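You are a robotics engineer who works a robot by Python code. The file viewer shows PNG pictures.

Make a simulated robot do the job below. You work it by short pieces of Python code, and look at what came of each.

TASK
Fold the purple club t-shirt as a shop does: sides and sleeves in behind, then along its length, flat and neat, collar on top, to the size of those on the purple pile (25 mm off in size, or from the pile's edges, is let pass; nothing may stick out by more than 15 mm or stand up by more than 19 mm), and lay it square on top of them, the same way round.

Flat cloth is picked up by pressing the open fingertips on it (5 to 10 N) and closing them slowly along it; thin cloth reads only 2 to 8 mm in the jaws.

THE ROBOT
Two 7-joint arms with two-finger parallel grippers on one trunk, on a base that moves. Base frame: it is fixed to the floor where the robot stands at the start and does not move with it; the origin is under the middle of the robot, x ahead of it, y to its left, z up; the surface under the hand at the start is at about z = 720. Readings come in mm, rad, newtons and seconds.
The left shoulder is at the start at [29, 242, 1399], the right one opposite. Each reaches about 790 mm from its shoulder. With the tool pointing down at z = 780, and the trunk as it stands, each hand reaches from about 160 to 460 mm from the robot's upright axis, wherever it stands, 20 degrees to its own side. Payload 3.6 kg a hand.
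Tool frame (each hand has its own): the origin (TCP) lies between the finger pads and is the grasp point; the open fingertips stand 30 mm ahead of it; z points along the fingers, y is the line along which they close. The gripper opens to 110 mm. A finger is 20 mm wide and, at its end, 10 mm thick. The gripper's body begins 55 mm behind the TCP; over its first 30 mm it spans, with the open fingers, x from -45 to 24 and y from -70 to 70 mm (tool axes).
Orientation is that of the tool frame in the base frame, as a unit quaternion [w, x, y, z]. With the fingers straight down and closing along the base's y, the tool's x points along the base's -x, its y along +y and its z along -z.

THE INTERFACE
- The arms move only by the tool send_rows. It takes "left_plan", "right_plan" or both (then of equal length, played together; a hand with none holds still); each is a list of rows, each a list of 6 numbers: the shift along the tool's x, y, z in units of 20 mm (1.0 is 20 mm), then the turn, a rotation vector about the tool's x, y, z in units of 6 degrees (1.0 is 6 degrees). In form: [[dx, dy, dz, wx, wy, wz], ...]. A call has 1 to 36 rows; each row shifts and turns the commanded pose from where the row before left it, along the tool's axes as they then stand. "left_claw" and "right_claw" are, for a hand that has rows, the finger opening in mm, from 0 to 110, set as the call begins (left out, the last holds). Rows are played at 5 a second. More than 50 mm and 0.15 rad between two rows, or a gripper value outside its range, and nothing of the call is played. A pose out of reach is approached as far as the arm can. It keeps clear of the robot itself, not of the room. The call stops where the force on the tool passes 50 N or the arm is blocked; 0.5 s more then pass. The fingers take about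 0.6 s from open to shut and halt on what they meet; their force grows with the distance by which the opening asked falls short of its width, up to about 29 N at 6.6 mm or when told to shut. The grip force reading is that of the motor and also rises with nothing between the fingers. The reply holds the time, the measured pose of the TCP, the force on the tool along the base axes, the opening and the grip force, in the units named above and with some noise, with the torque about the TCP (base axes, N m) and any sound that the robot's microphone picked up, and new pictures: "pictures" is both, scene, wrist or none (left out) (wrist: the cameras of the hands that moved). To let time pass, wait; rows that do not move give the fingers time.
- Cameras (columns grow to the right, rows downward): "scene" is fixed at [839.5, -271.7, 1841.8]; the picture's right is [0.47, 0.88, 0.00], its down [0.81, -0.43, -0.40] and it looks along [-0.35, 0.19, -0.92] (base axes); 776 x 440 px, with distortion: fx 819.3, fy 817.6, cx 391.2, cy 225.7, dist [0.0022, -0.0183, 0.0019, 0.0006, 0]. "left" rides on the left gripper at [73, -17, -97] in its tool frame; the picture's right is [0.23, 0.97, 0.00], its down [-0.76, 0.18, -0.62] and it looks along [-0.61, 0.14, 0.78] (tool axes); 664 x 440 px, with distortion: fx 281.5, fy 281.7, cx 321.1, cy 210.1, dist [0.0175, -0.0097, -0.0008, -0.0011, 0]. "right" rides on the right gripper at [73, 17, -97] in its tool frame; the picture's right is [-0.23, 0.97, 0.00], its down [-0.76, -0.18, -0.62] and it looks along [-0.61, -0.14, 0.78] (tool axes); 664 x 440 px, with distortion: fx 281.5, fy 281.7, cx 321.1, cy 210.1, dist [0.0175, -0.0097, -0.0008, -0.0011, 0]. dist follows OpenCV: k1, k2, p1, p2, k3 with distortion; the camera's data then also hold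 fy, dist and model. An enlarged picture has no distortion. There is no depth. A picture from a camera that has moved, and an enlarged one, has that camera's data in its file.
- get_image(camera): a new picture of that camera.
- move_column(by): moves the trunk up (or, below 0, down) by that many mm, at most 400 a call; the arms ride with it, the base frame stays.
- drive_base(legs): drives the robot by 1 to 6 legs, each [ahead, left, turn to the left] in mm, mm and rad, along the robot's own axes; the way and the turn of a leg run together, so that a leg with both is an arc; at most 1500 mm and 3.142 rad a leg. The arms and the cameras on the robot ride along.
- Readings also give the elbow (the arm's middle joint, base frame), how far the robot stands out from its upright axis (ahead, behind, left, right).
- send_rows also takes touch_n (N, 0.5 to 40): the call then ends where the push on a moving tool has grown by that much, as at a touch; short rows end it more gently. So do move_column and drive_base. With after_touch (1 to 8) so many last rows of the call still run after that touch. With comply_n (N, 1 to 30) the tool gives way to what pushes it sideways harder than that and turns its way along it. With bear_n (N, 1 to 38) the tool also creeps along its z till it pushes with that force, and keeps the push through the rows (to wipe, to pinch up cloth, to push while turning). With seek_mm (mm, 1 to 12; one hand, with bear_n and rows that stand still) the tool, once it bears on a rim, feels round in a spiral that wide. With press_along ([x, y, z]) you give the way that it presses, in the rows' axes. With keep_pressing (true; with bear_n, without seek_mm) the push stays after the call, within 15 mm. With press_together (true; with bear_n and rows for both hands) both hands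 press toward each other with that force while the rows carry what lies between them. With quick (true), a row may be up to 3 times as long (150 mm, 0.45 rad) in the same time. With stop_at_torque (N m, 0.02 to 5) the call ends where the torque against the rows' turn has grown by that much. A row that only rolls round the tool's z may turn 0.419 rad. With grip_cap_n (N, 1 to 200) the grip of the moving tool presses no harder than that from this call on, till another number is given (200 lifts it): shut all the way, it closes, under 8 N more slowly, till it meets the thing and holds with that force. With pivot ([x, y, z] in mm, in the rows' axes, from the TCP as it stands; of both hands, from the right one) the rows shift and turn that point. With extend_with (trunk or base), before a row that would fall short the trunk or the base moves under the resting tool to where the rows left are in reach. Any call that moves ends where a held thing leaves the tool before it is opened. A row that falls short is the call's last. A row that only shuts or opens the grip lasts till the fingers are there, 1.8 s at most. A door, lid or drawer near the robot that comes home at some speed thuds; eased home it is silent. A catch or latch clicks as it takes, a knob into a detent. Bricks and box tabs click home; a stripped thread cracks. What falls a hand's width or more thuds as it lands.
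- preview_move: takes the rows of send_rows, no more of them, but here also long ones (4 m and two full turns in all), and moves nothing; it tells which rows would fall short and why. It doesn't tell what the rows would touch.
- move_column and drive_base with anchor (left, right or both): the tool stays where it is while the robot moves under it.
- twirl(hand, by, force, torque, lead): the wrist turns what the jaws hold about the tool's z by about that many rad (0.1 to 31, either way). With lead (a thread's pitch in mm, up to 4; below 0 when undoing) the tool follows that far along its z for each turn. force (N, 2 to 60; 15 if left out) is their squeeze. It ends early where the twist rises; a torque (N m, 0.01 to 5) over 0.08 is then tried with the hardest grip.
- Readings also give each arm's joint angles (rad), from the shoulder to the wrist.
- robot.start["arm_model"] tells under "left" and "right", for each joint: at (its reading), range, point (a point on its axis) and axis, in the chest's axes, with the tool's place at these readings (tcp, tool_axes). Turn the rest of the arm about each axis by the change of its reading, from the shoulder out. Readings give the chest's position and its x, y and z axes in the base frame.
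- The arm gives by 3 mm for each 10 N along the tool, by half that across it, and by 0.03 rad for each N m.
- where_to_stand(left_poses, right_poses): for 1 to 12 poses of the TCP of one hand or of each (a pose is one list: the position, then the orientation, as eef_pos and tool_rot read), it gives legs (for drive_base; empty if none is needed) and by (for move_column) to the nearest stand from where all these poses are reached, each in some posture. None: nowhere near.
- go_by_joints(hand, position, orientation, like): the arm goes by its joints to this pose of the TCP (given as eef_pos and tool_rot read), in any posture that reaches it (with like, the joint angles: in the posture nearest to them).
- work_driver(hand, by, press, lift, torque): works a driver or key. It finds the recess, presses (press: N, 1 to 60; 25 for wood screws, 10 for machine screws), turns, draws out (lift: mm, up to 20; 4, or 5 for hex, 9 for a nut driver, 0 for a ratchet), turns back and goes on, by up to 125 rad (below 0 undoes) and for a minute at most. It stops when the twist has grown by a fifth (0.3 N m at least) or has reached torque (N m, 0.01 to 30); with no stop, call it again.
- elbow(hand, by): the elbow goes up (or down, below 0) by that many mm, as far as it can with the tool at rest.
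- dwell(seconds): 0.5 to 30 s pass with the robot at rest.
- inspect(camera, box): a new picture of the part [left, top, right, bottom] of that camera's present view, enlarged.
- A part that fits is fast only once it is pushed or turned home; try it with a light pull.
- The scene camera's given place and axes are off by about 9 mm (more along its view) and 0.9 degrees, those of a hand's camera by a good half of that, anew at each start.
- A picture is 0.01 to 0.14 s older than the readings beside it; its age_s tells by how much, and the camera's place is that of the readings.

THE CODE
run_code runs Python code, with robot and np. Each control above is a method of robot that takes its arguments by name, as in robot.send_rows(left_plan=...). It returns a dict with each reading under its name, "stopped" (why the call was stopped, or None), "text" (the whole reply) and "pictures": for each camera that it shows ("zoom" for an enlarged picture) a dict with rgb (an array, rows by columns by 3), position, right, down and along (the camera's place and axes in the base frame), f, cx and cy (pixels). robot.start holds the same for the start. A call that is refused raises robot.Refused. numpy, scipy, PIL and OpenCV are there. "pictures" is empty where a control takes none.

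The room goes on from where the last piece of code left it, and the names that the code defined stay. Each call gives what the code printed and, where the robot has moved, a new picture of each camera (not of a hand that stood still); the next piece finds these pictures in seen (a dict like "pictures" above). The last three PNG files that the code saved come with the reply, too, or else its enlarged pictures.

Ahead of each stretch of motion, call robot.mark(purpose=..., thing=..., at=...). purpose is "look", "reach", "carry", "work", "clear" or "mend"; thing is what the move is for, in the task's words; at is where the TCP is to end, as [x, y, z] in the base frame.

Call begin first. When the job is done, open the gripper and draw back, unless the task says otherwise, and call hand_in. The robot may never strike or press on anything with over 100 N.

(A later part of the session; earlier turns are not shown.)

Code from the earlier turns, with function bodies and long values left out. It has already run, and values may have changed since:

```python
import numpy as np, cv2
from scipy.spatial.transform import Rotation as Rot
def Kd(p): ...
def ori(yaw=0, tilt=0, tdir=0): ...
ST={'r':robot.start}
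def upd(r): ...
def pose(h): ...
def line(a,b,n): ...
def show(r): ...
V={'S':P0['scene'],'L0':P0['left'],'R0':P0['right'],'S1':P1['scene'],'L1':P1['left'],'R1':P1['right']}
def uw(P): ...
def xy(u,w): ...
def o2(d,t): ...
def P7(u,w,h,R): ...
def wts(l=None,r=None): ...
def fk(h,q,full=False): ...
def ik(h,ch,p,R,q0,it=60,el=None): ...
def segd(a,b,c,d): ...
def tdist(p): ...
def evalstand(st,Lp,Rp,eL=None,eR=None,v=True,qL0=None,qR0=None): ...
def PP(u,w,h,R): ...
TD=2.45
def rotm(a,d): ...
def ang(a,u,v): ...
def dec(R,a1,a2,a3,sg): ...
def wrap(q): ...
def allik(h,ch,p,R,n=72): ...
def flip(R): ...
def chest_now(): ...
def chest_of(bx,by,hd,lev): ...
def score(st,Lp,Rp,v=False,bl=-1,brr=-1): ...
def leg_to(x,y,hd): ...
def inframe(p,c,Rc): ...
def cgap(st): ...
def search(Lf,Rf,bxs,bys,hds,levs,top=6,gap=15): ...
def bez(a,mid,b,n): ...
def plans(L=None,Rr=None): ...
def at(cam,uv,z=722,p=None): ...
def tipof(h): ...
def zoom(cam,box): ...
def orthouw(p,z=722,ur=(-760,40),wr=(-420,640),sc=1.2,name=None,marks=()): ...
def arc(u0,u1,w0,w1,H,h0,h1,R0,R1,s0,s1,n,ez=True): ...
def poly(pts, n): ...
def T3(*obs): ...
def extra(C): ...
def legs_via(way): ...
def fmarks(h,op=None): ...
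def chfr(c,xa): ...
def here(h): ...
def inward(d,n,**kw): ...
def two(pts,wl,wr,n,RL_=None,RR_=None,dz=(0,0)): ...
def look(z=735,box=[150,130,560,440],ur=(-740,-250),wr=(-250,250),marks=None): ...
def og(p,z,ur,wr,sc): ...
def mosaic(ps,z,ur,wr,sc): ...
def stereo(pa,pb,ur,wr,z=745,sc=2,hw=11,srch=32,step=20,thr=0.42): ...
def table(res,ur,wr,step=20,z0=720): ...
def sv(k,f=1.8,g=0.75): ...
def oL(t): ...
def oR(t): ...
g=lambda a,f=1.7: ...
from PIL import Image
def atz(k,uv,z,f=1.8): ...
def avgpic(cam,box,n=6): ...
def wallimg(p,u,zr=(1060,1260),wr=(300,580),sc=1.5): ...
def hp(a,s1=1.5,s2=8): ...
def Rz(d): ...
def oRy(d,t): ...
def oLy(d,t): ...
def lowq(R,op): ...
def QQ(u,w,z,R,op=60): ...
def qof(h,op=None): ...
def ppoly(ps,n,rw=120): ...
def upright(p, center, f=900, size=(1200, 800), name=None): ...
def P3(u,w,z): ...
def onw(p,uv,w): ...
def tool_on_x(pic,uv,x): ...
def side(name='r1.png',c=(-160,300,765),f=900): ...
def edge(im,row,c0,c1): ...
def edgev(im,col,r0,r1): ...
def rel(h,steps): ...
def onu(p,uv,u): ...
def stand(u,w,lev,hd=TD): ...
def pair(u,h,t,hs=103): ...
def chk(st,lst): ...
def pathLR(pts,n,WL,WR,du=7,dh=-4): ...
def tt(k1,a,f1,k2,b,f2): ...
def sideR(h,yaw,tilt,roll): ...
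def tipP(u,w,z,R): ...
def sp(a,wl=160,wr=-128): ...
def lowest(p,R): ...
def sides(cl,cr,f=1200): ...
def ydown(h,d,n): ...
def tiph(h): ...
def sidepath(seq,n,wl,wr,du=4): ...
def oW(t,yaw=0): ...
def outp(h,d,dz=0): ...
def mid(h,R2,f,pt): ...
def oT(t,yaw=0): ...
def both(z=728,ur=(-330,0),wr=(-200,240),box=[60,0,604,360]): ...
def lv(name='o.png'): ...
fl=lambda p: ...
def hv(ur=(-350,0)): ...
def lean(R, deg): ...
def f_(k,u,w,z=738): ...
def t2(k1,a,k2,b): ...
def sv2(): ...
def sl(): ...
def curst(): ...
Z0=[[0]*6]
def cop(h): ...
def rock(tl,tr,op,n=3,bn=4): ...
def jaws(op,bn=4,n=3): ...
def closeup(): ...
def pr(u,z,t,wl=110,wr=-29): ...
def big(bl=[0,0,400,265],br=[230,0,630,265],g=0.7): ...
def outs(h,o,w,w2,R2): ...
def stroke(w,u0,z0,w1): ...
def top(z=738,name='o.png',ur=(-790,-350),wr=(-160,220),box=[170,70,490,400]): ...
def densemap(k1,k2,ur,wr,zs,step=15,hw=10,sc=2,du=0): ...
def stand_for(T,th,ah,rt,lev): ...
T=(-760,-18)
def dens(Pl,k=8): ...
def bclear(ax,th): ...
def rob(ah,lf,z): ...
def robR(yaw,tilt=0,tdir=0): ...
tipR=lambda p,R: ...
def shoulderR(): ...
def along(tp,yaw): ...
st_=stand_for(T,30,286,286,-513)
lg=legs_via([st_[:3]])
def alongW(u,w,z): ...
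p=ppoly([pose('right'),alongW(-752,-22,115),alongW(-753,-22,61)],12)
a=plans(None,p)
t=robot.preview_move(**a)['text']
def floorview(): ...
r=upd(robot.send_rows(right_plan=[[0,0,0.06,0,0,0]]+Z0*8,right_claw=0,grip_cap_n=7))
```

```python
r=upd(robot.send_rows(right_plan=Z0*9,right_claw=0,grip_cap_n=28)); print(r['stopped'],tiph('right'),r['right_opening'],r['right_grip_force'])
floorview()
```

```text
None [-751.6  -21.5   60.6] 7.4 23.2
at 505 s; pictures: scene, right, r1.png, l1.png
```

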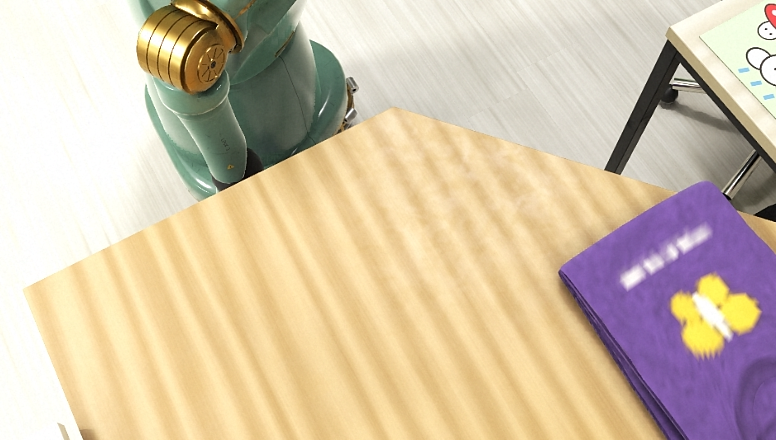

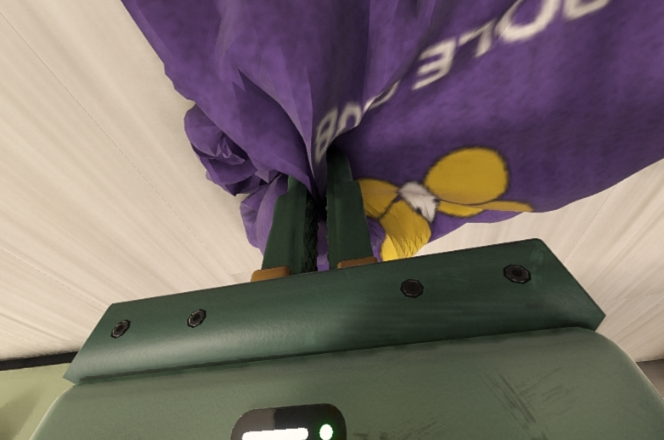

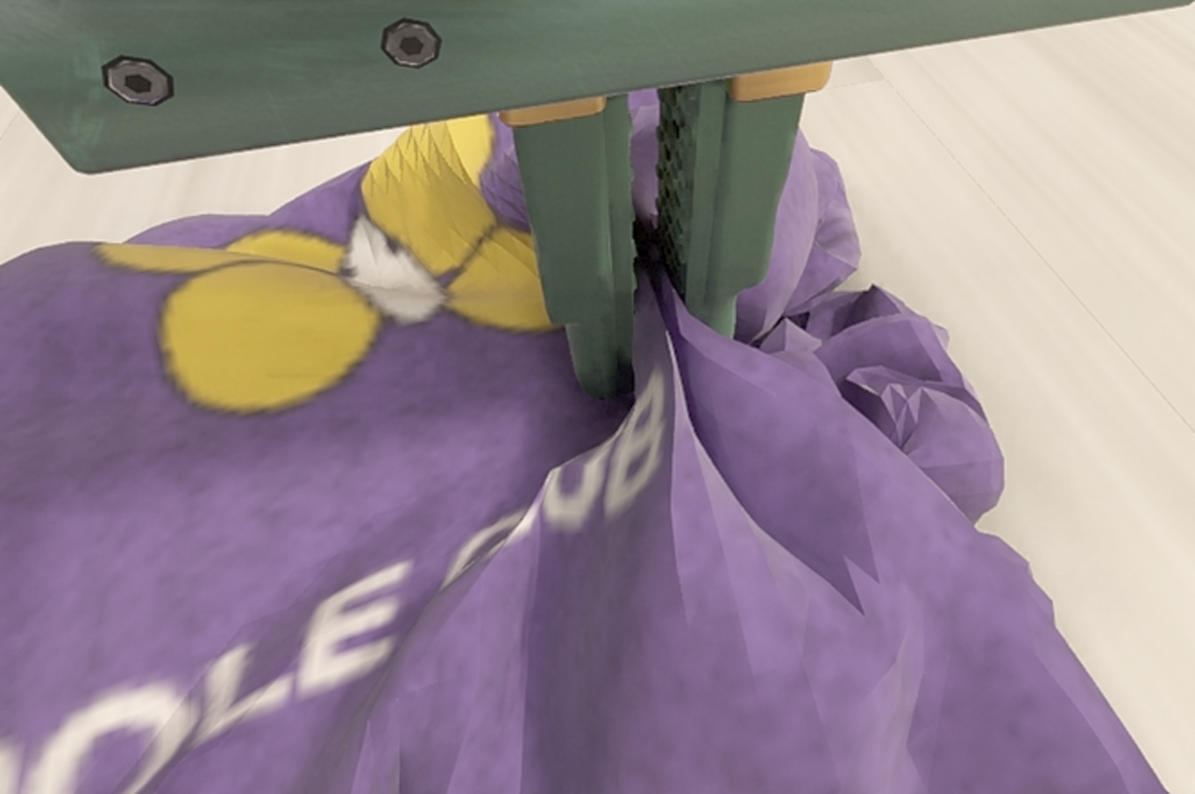

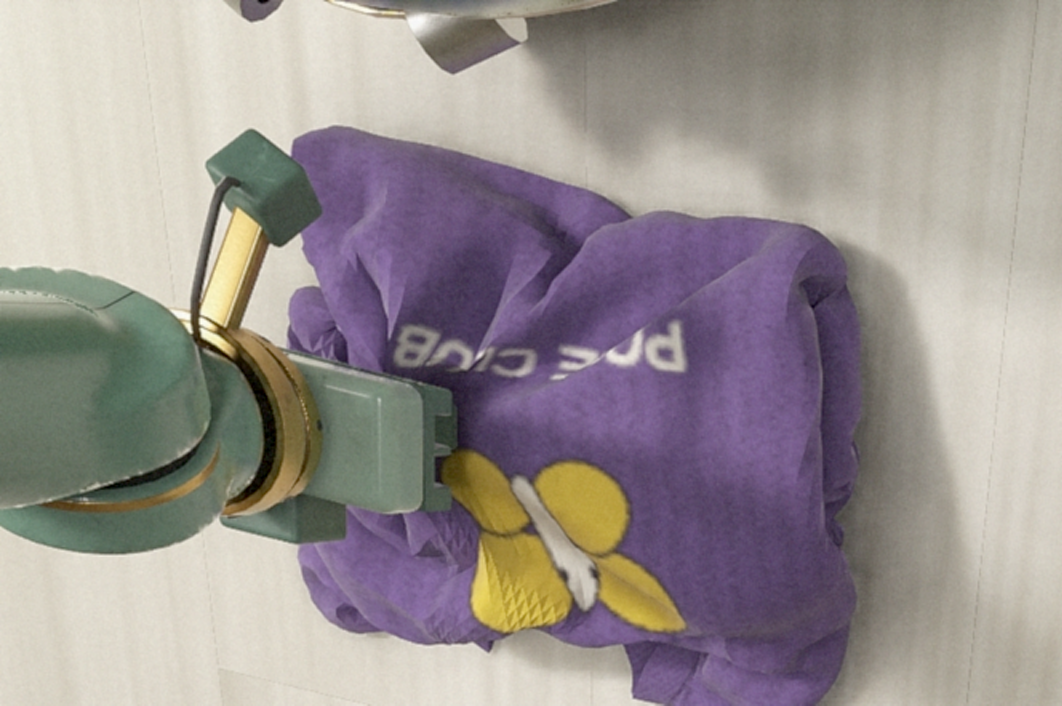

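```python
robot.mark(purpose='mend',thing='purple t-shirt, from the floor back to the table',at=list(P3(-830,-60,900)))
p=ppoly([pose('right'),alongW(-756,-24,120),tipP(-800,-60,215,oW(5,0))],12)
a=plans(None,p); t=robot.preview_move(**a)['text']; print(t[:300])
r=upd(robot.send_rows(**a,grip_cap_n=200,right_claw=0)); print(r['stopped'],tiph('right'),r['right_opening'],r['right_grip_force'],r['right_wrist_force'],uw(np.array(r['right_elbow'])),r['right_elbow'][2])
if r['right_opening']>4:
    r=upd(robot.move_column(by=220)); print(r['stopped'],tiph('right'),r['right_opening'],r['right_wrist_force'],uw(np.array(r['right_elbow'])),r['right_elbow'][2],tiph('left'))
V['l1']=zoom('left',[0,0,400,265]); sv('l1',1.8,0.7)
```

```text
every row is in reach
None [-799.6  -58.8  215.1] 7.4 23.3 [0.9, 0.6, -1.4] [-869.00388897 -241.17267869] 652.9
None [-799.7  -59.2  434.2] 7.4 [0.4, 0.0, -1.7] [-977.04880901 -223.53790466] 829.8 [-913.9  441.1 1005. ]
at 513 s; pictures: scene, right, left, l1.png
```

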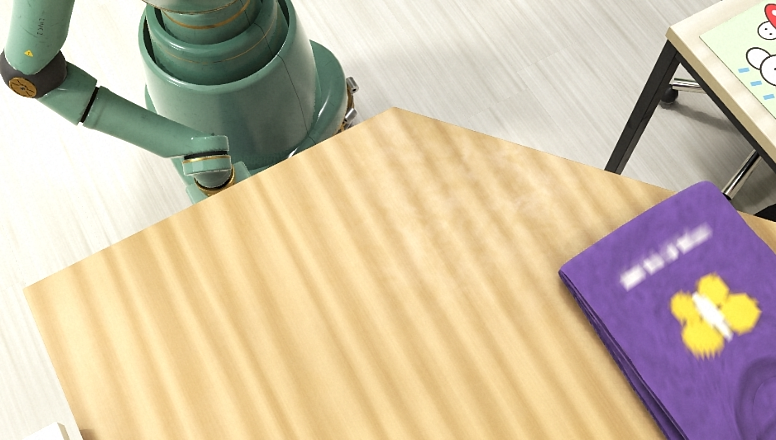

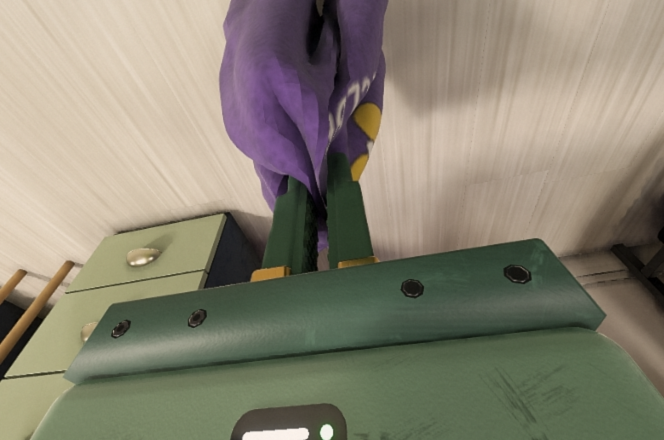

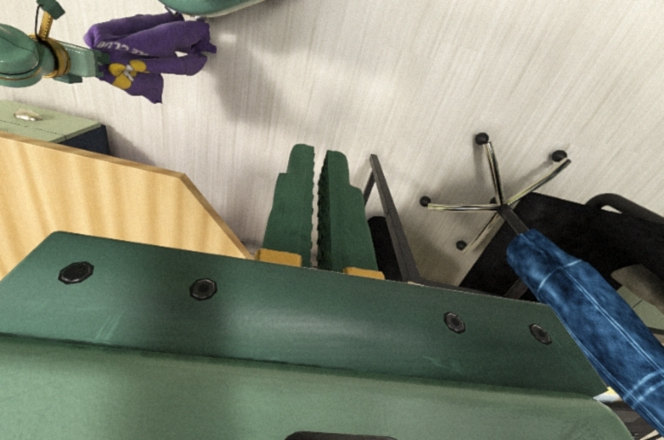

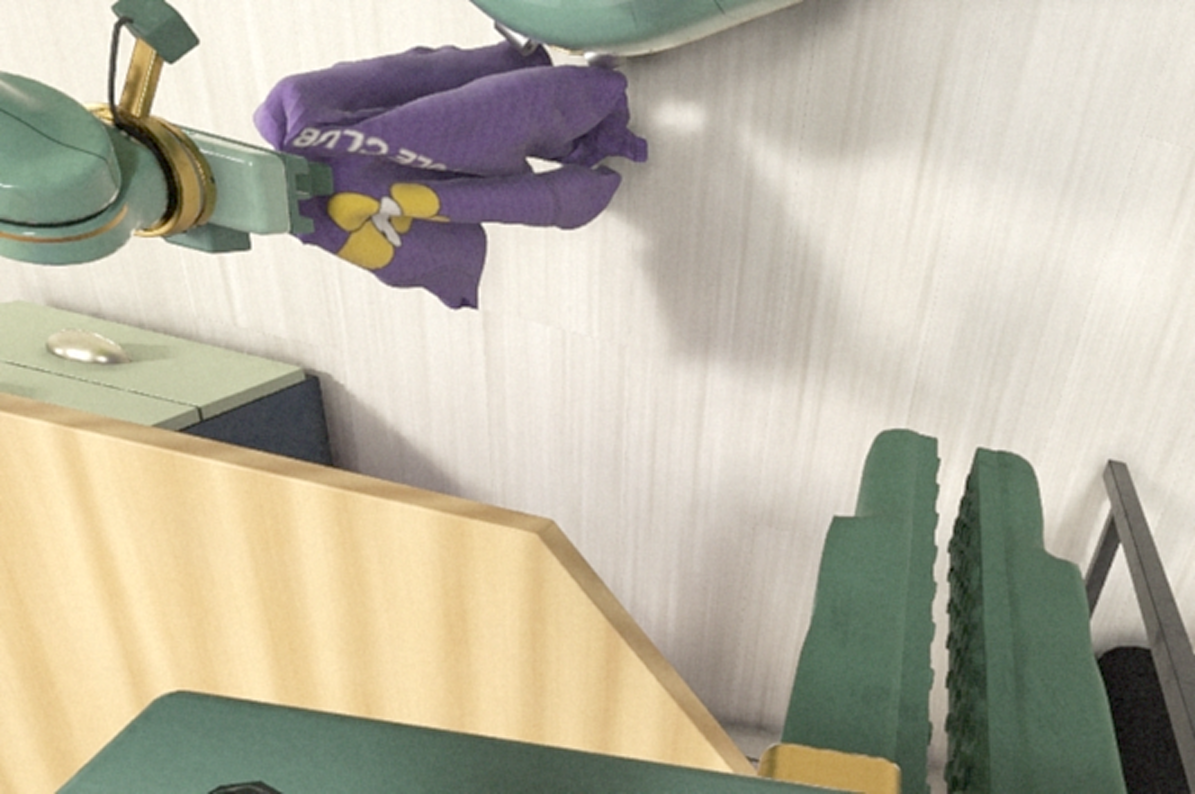

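```python
p=ppoly([pose('right'),tipP(-835,-70,560,oW(8,10)),tipP(-830,-60,760,oW(20,25)),tipP(-800,-10,900,oW(35,30))],20)
a=plans(None,p); t=robot.preview_move(**a)['text']; print(t[:300])
if 'every row is in reach' in t:
    r=upd(robot.send_rows(**a)); print(r['stopped'],tiph('right'),r['right_opening'],r['right_wrist_force'],uw(np.array(r['right_elbow'])),r['right_elbow'][2])
    show(r)
V['l1']=zoom('left',[0,0,664,440]); sv('l1',1.8,0.7)
```

```text
right hand would fall short: row 10, 11, 12, 13, 14, 15, 16, 17, 18, 19, 20 (row 10: joint 4 at its end (1 is at the shoulder); short by 13.0 mm and 0.017 rad; the last pose is in reach with the trunk moved by 200.0 mm; with extend_with the robot looks for a place from which the rows are in reach)
at 514 s; pictures: scene, l1.png
```

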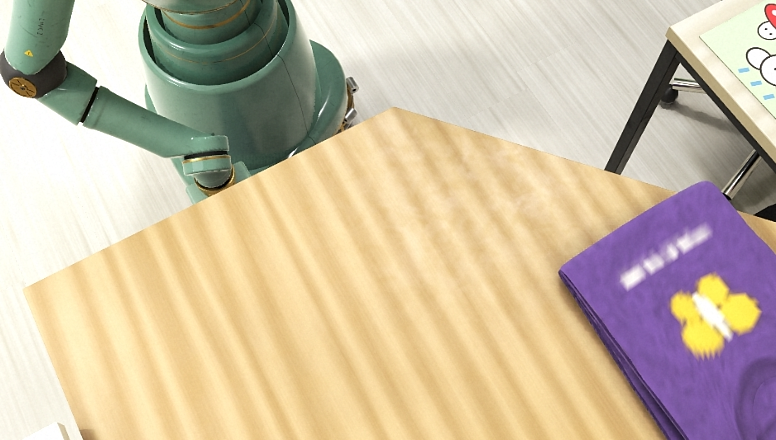

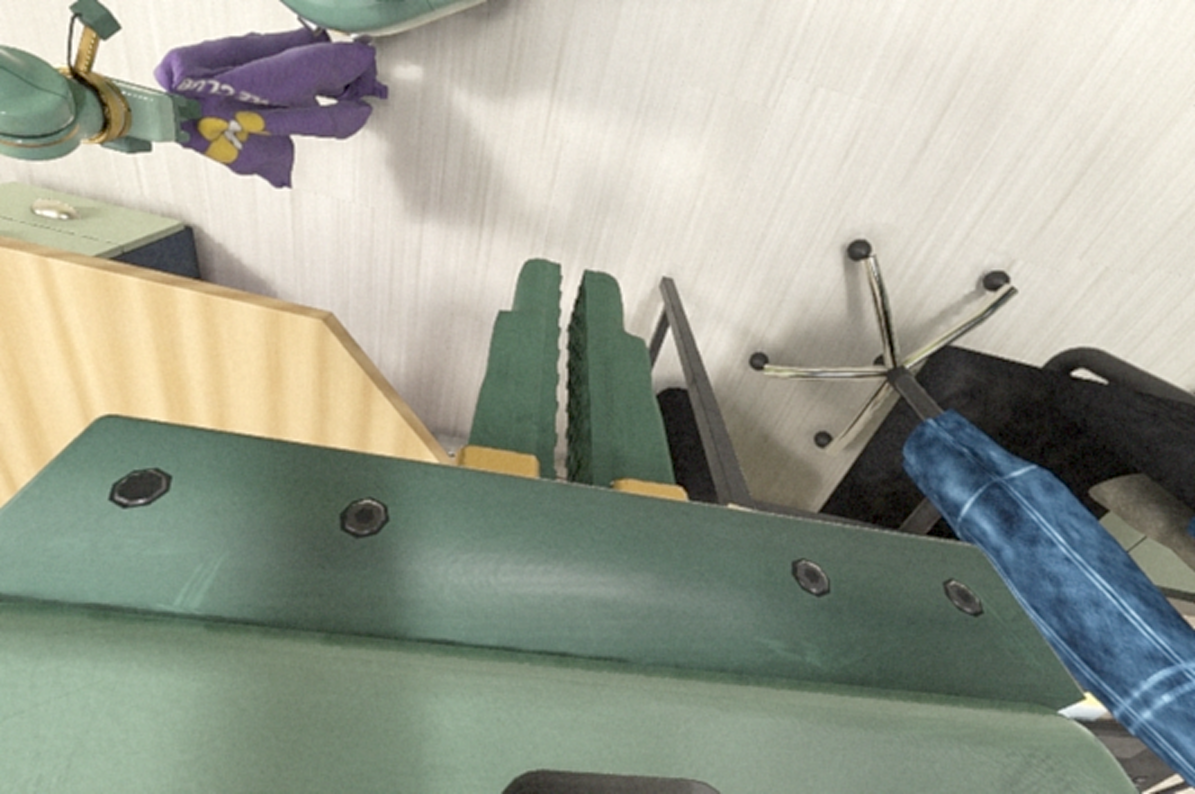

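```python
r=upd(robot.move_column(by=300)); print(r['stopped'],tiph('right'),r['right_opening'],r['right_wrist_force'],uw(np.array(r['right_elbow'])),r['right_elbow'][2],tiph('left'),r['chest position'])
p=ppoly([pose('right'),tipR(rob(370,-250,800),robR(-20,15,-10)),tipR(rob(420,-120,1020),robR(0,40,10))],16)
L=ppoly([pose('left'),tipR(rob(300,300,1000),robR(-60,25,-50))],16)
a=plans(L,p); t=robot.preview_move(**a)['text']; print(t[:500]); print([np.r_[uw(x[0]),x[0][2]].round().tolist() for x in p[::3]])
```

```text
None [-799.6  -58.9  734.1] 7.4 [0.6, -0.1, -1.6] [-1029.78859641  -188.25115325] 1103.9 [-914.1  440.9 1304.7] [-214.7, -127.1, 1406.6]
every row is in reach
[[-794.0, -48.0, 770.0], [-756.0, -0.0, 799.0], [-718.0, 60.0, 843.0], [-728.0, 108.0, 924.0], [-737.0, 150.0, 995.0], [-743.0, 179.0, 1043.0]]
at 519 s; pictures: scene, right, left
```

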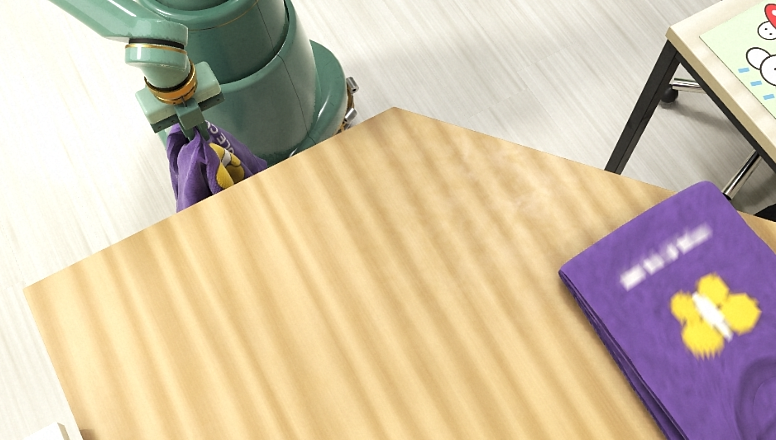

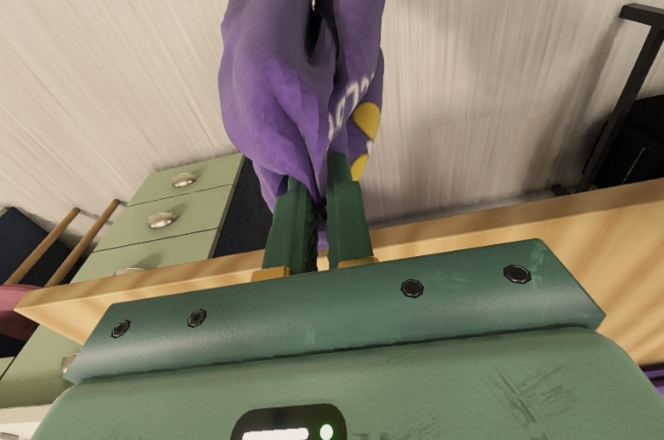

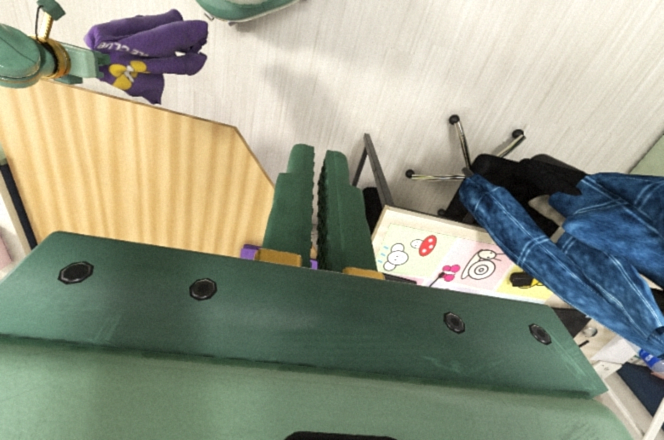

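```python
p=ppoly([pose('right'),tipR(rob(300,-280,850),robR(-25,15,-20)),tipR(rob(400,-200,1100),robR(-10,45,0)),tipR(rob(500,-60,1300),robR(10,70,10))],22)
L=ppoly([pose('left'),tipR(rob(400,330,1020),robR(-70,35,-60))],22)
a=plans(L,p); t=robot.preview_move(**a)['text']; print(t[:500])
if 'every row is in reach' in t:
    r=upd(robot.send_rows(**a,left_claw=70)); print(r['stopped'],tiph('right'),r['right_opening'],r['right_wrist_force'],tiph('left'))
    x,y=xy(-990,50); lg=legs_via([(x,y,TD)]); print(lg)
    r=upd(robot.drive_base(legs=lg)); show(r); print(tiph('left'),tiph('right'))
```

```text
every row is in reach
None [-685.   281.9 1301.1] 7.4 [-0.8, -0.2, -1.3] [-966.3  576.2 1020.9]
chest gaps [284, 268, 251, 234, 217, 201, 185, 169, 154, 138]
[[149.48252673722394, -82.02378373196116, -0.510239433326139]]
t 526.4 stopped: None
left [ 326.5  200.1 1045.9] z [ 0.31 -0.48 -0.82] y [0.91 0.4  0.11] F [-0.1, 0.7, 0.2] open 70.2 grip 0.1 elbow [44.1, 379.9, 1361.1] q [1.183, 1.339, -1.773, 1.789, 2.049, -0.621, -0.958]
right [ 423.7 -210.2 1311.8] z [ 0.92  0.2  -0.34] y [-0.21  0.98  0.01] F [-0.4, 0.5, -1.4] open 7.2 grip 23.1 elbow [134.0, -356.0, 1134.1] q [0.443, -0.087, -0.51, 2.269, 0.321, -1.836, 0.846]
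base [-48.8, -162.4, 0.042] chest [-44.5, -161.8, 1406.7] [0.9989, 0.0407, -0.0212] travel [-520.0, 243.0] out [500.0, 300.0, 600.0, 300.0]
[-582.1  381.8 1021.3] [-483.5  -12.6 1301.5]
at 527 s; pictures: scene, right, left
```

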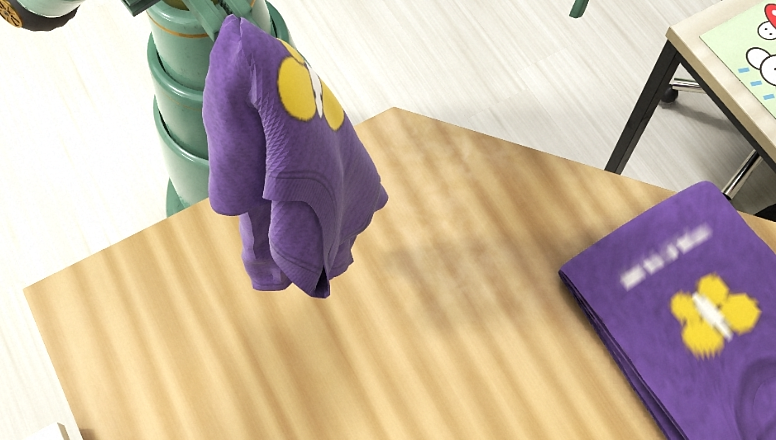

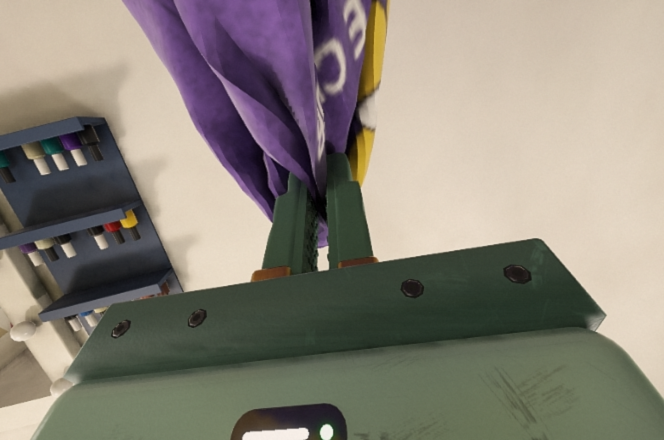

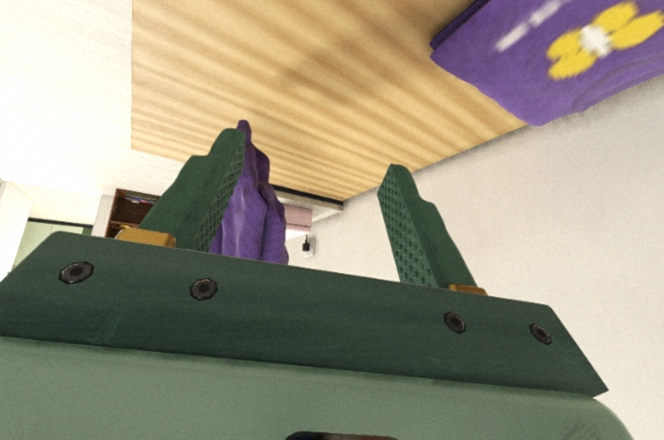

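```python
robot.mark(purpose='mend',thing='hem corner of the hanging purple t-shirt',at=list(P3(-540,60,850)))
RS=ori(TD-80,62,TD-80)
L=line(pose('left'),tipP(-560,300,930,RS),9)
a=plans(L,None); t=robot.preview_move(**a)['text']; print(t[:500])
if 'every row is in reach' in t:
    r=upd(robot.send_rows(**a,left_claw=100)); print(r['stopped'],tiph('left'))
V['l0']=avgpic('left',[130,0,520,258],4); V['l0']['rgb']=V['l0']['rgb'].astype(np.uint8); V['lu']=upright(V['l0'],P3(-520,10,1000),f=900,size=(800,1100),name='l1.png')
V['s']=avgpic('scene',[130,0,470,330],3); V['s']['rgb']=V['s']['rgb'].astype(np.uint8); sv('s',2.2,0.7)
```

```text
every row is in reach
None [-559.   299.8  930.1]
at 531 s; pictures: scene, left, l1.png, s.png
```

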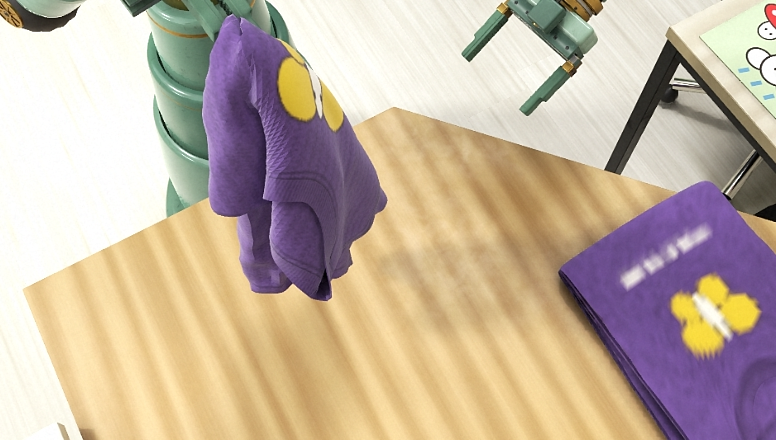

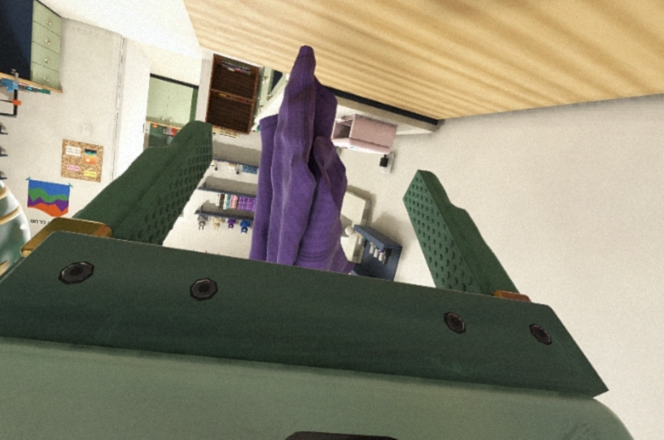

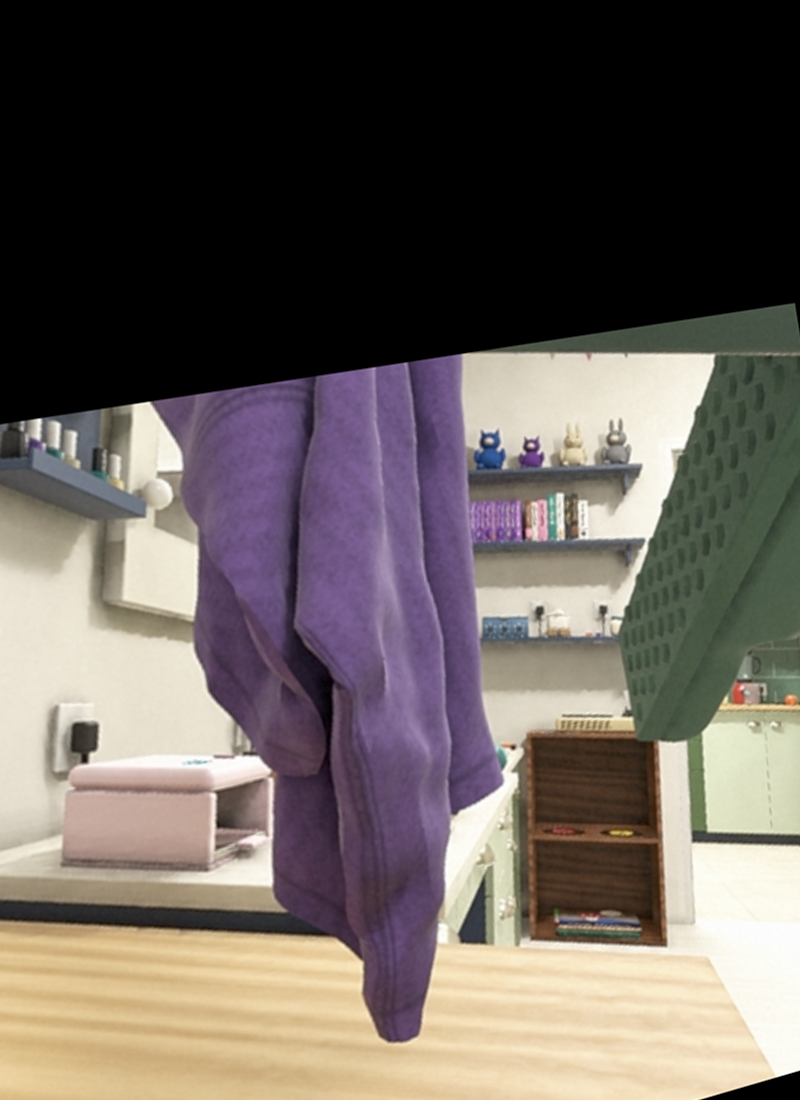

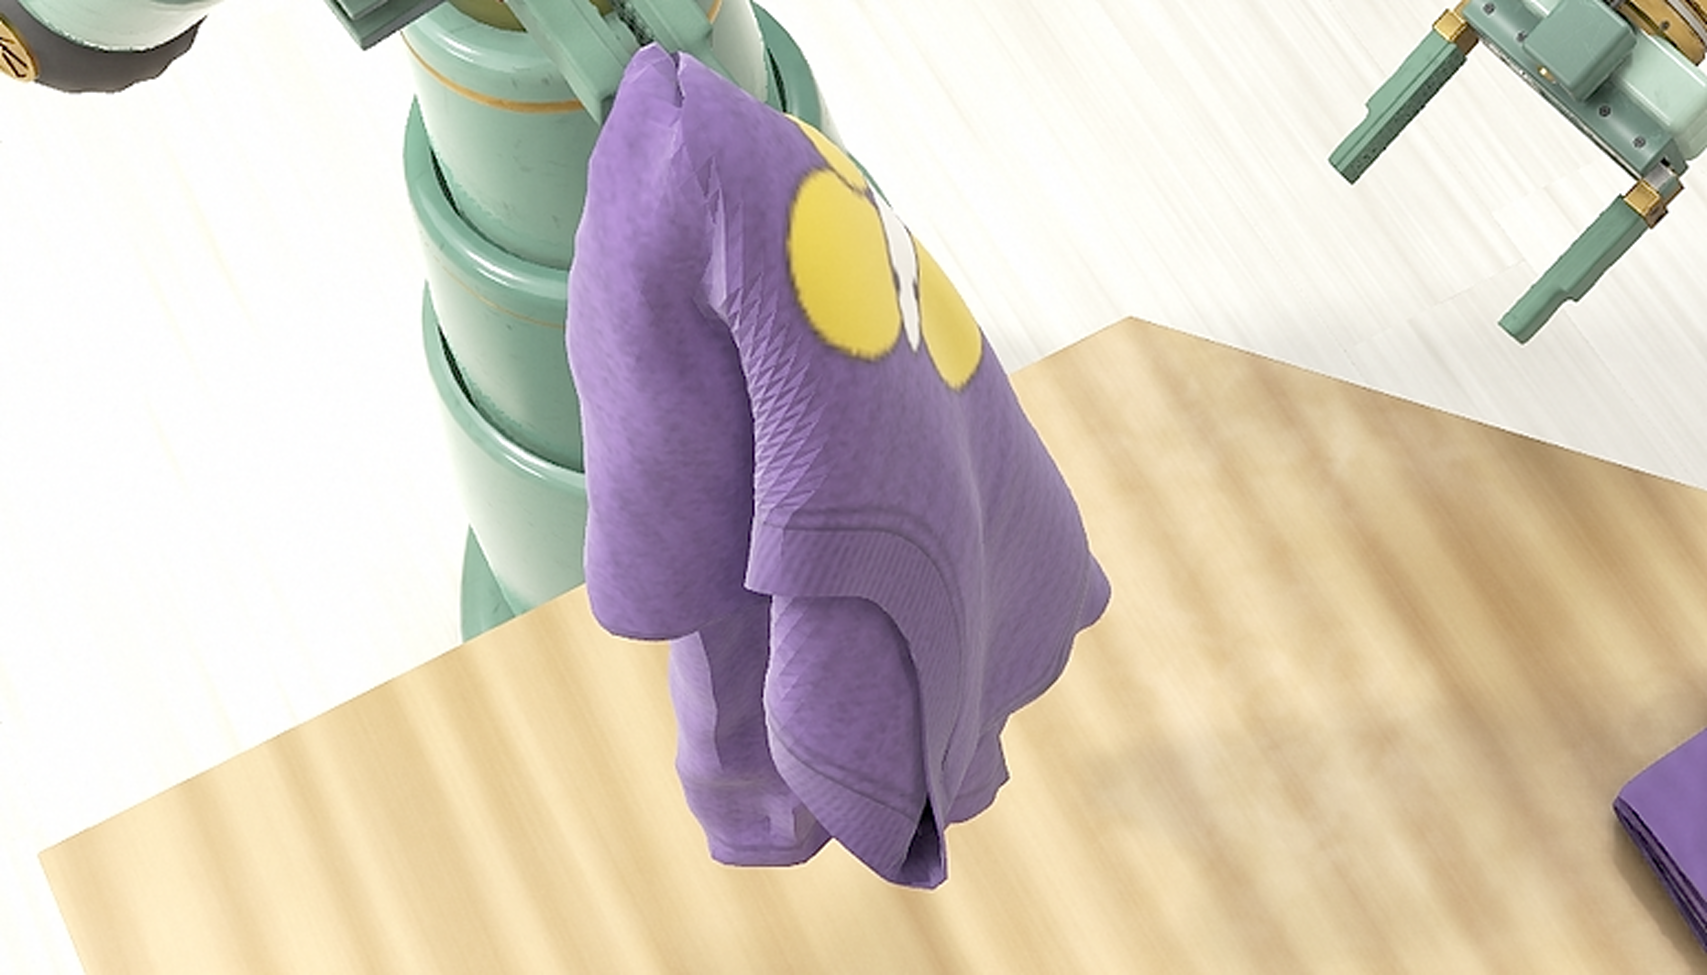

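```python
import inspect as _i
import types
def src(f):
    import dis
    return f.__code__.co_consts
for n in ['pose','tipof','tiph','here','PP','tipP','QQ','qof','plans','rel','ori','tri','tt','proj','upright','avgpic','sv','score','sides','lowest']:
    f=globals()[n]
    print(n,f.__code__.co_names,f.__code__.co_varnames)
for c in ['scene','left','right']:
    r=robot.get_image(camera=c)
    p=r['pictures'][c]
    V['c_'+c]=p
    from PIL import Image
    Image.fromarray(p['rgb']).resize((p['rgb'].shape[1]*2,p['rgb'].shape[0]*2),Image.LANCZOS).save(c+'.png')
print(here('left'),here('right'))
```

```text
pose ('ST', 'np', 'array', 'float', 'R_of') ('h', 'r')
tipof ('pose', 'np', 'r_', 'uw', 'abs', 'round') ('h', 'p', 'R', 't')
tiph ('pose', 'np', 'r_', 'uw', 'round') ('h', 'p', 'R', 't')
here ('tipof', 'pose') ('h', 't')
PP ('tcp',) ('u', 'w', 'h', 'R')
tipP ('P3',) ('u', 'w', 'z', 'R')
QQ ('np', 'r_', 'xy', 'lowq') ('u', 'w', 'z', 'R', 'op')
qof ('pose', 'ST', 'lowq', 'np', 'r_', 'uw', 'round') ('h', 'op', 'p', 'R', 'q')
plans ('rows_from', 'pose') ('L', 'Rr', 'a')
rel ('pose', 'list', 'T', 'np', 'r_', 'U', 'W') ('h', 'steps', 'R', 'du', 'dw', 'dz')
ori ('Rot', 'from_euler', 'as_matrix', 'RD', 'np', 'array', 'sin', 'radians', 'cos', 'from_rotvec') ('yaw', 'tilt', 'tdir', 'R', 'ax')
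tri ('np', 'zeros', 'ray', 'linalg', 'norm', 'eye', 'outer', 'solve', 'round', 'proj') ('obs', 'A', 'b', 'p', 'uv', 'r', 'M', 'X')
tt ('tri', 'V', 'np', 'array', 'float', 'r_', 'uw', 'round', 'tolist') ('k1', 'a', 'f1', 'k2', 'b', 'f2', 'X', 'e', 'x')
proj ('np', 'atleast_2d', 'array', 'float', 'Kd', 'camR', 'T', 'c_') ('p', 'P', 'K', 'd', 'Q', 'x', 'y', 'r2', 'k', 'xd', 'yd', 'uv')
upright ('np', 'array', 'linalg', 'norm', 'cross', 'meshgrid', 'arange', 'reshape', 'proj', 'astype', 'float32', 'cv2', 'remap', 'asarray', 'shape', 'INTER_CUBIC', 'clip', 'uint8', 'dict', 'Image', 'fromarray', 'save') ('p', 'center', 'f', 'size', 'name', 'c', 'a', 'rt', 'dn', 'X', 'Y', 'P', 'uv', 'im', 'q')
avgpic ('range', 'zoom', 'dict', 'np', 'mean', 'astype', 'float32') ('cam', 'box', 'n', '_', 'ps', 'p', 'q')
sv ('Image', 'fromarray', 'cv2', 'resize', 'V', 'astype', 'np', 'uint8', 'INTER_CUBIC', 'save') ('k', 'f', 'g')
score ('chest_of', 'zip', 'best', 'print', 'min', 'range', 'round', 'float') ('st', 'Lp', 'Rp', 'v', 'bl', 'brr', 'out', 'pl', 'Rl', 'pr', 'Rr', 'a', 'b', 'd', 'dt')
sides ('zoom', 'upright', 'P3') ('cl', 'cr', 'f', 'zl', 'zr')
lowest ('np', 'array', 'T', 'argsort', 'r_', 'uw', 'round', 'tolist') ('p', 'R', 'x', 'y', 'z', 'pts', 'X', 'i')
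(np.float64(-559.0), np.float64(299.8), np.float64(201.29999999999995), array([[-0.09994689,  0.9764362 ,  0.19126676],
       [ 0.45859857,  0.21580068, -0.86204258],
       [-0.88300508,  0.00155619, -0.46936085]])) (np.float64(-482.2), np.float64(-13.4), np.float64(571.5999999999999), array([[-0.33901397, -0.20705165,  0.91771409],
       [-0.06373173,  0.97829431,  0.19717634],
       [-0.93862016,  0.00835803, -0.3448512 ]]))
at 531 s; pictures: scene.png, left.png, right.png
```

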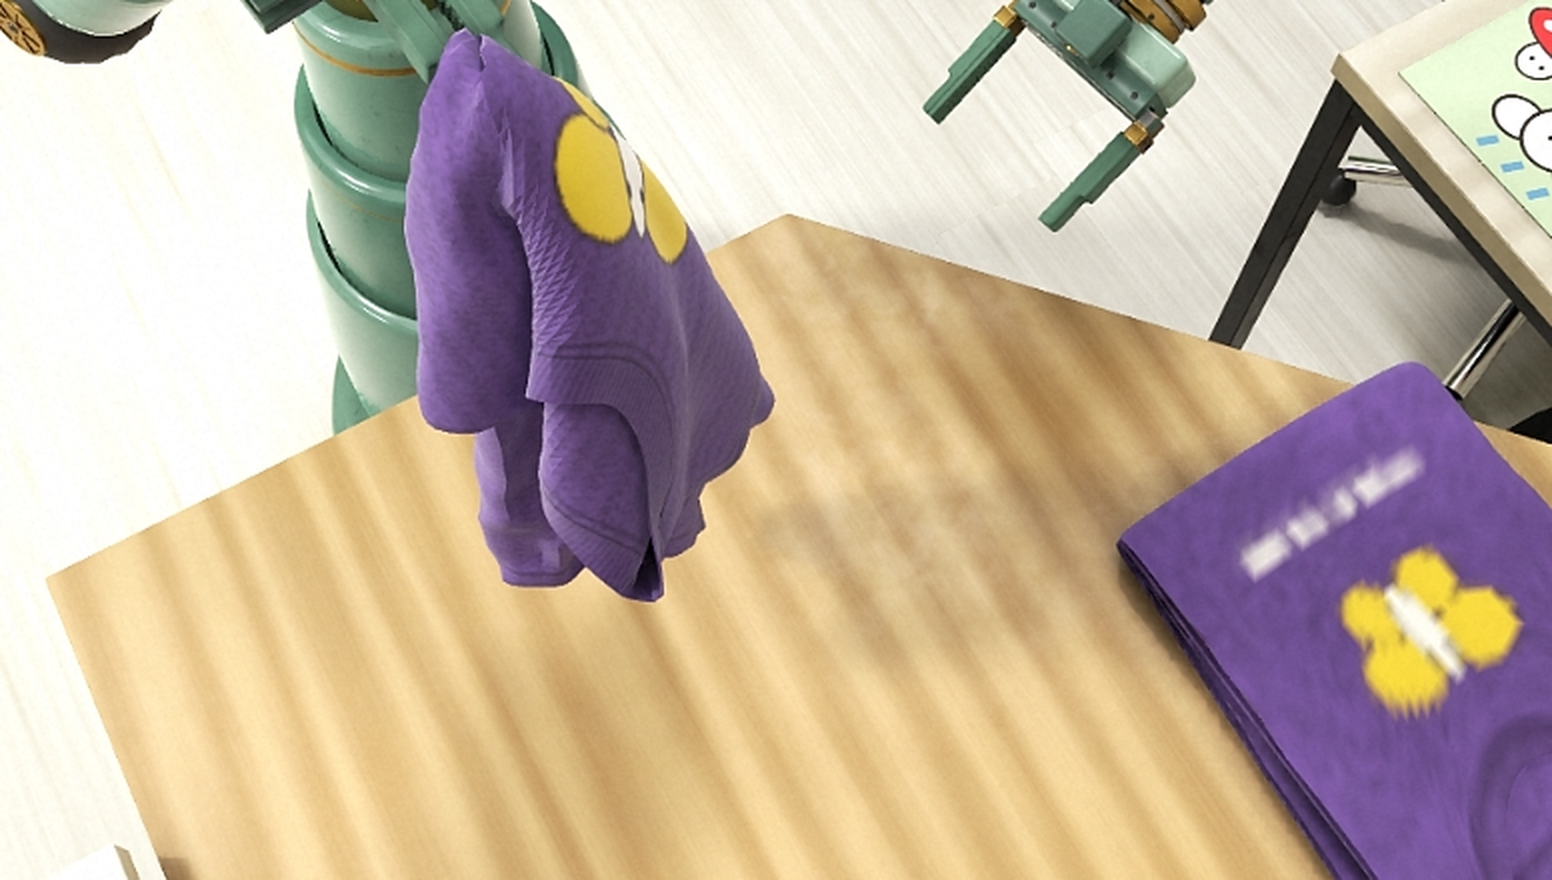

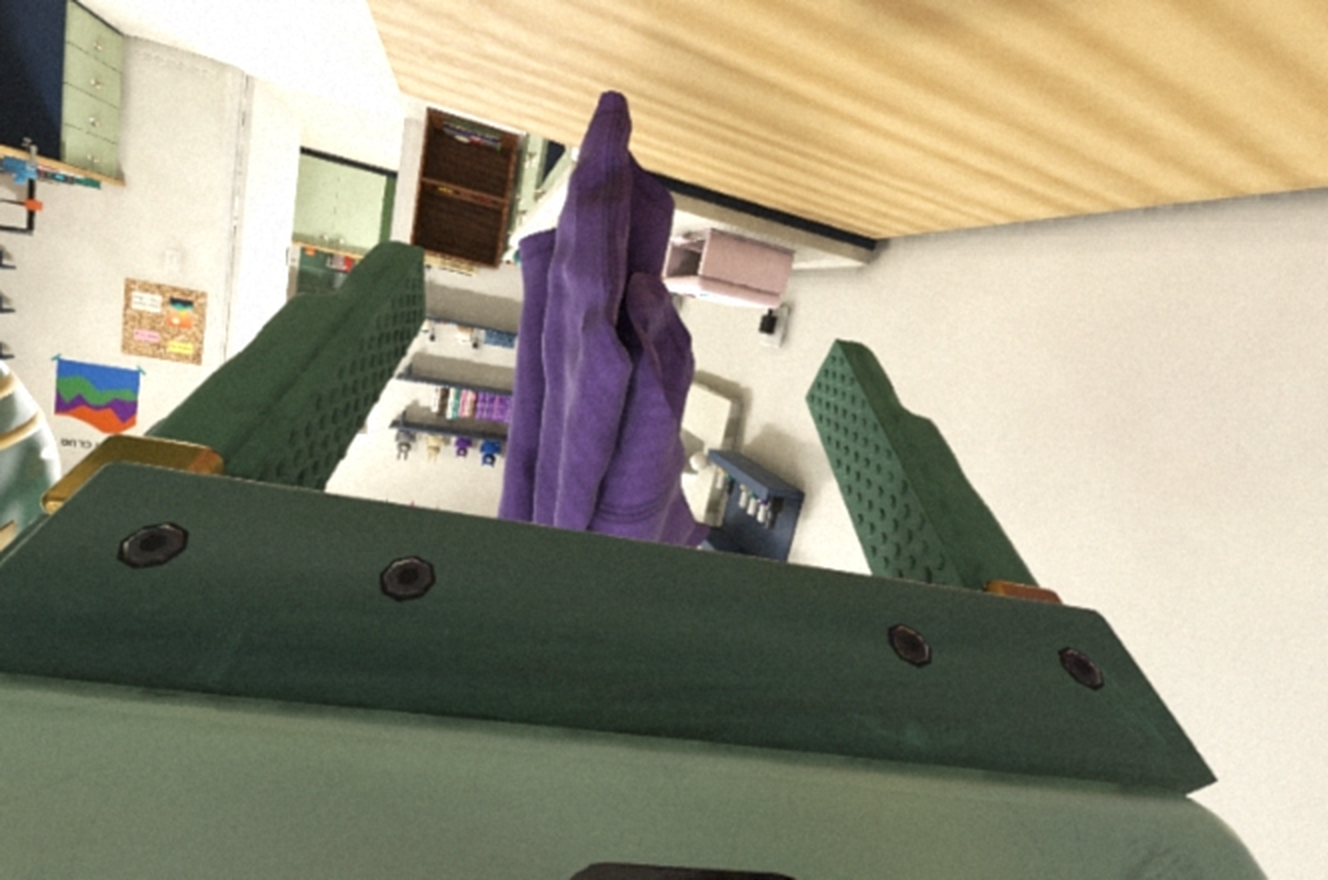

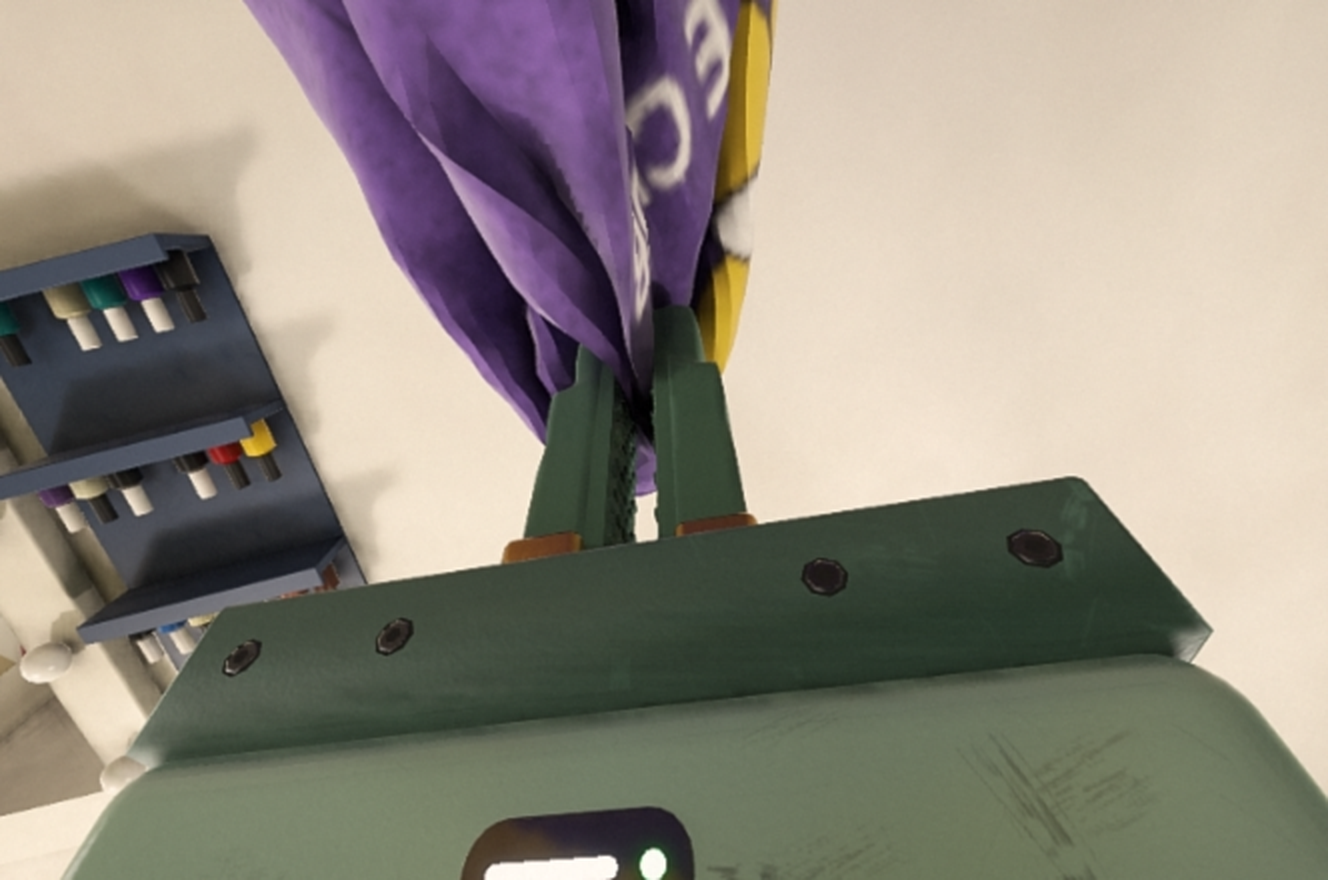

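```python
p=avgpic('left',[180,0,440,290],4)
V['l0']=p
q=upright(p,P3(-545,50,900),f=900,size=(800,1100),name='a.png')
V['lu']=q
print(p['position'], uw(p['position']))
ps=avgpic('scene',[180,0,420,330],4)
V['s']=ps
Image.fromarray(ps['rgb'].astype(np.uint8)).save('b.png')
print(ps['rgb'].shape, type(q))
print(ST['r']['text'])
```

```text
[317.28933248 240.02961308 926.85525054] [-598.28098162  436.90402261]
(443, 776, 3) <class 'dict'>
t: 530.5
left_eef_pos: [356.7, 130.6, 944.2]
left_tool_rot: [0.402, 0.537, 0.668, -0.322]
left_wrist_force: [0.0, 0.7, 0.1]
left_ft_torque: [-0.04, 0.0, -0.02]
left_opening: 100.2
left_grip_force: 0.0
left_joint angles: [0.576, 0.805, -1.112, 0.984, 2.829, -1.225, -1.716]
left_elbow: [92.0, 291.9, 1212.8]
right_eef_pos: [425.0, -210.8, 1311.4]
right_tool_rot: [0.569, -0.083, 0.816, 0.063]
right_wrist_force: [-0.6, -0.1, -1.4]
right_ft_torque: [0.0, 0.0, 0.06]
right_opening: 7.2
right_grip_force: 22.6
right_joint angles: [0.445, -0.089, -0.51, 2.269, 0.321, -1.838, 0.846]
right_elbow: [134.9, -354.8, 1134.2]
left joints allow a turn about the tool's z of: [1.571, -4.712]
trunk travel left (down, up): [-520.0, 243.0]
robot x, y, heading: [-48.9, -162.3, 0.044]
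stands out: [510.0, 300.0, 520.0, 300.0]
chest position: [-43.1, -162.7, 1406.2]
chest axes: [[0.9989, 0.0412, -0.0224], [-0.0413, 0.9991, -0.0001], [0.0224, 0.0011, 0.9997]]
at 531 s; pictures: a.png, b.png
```

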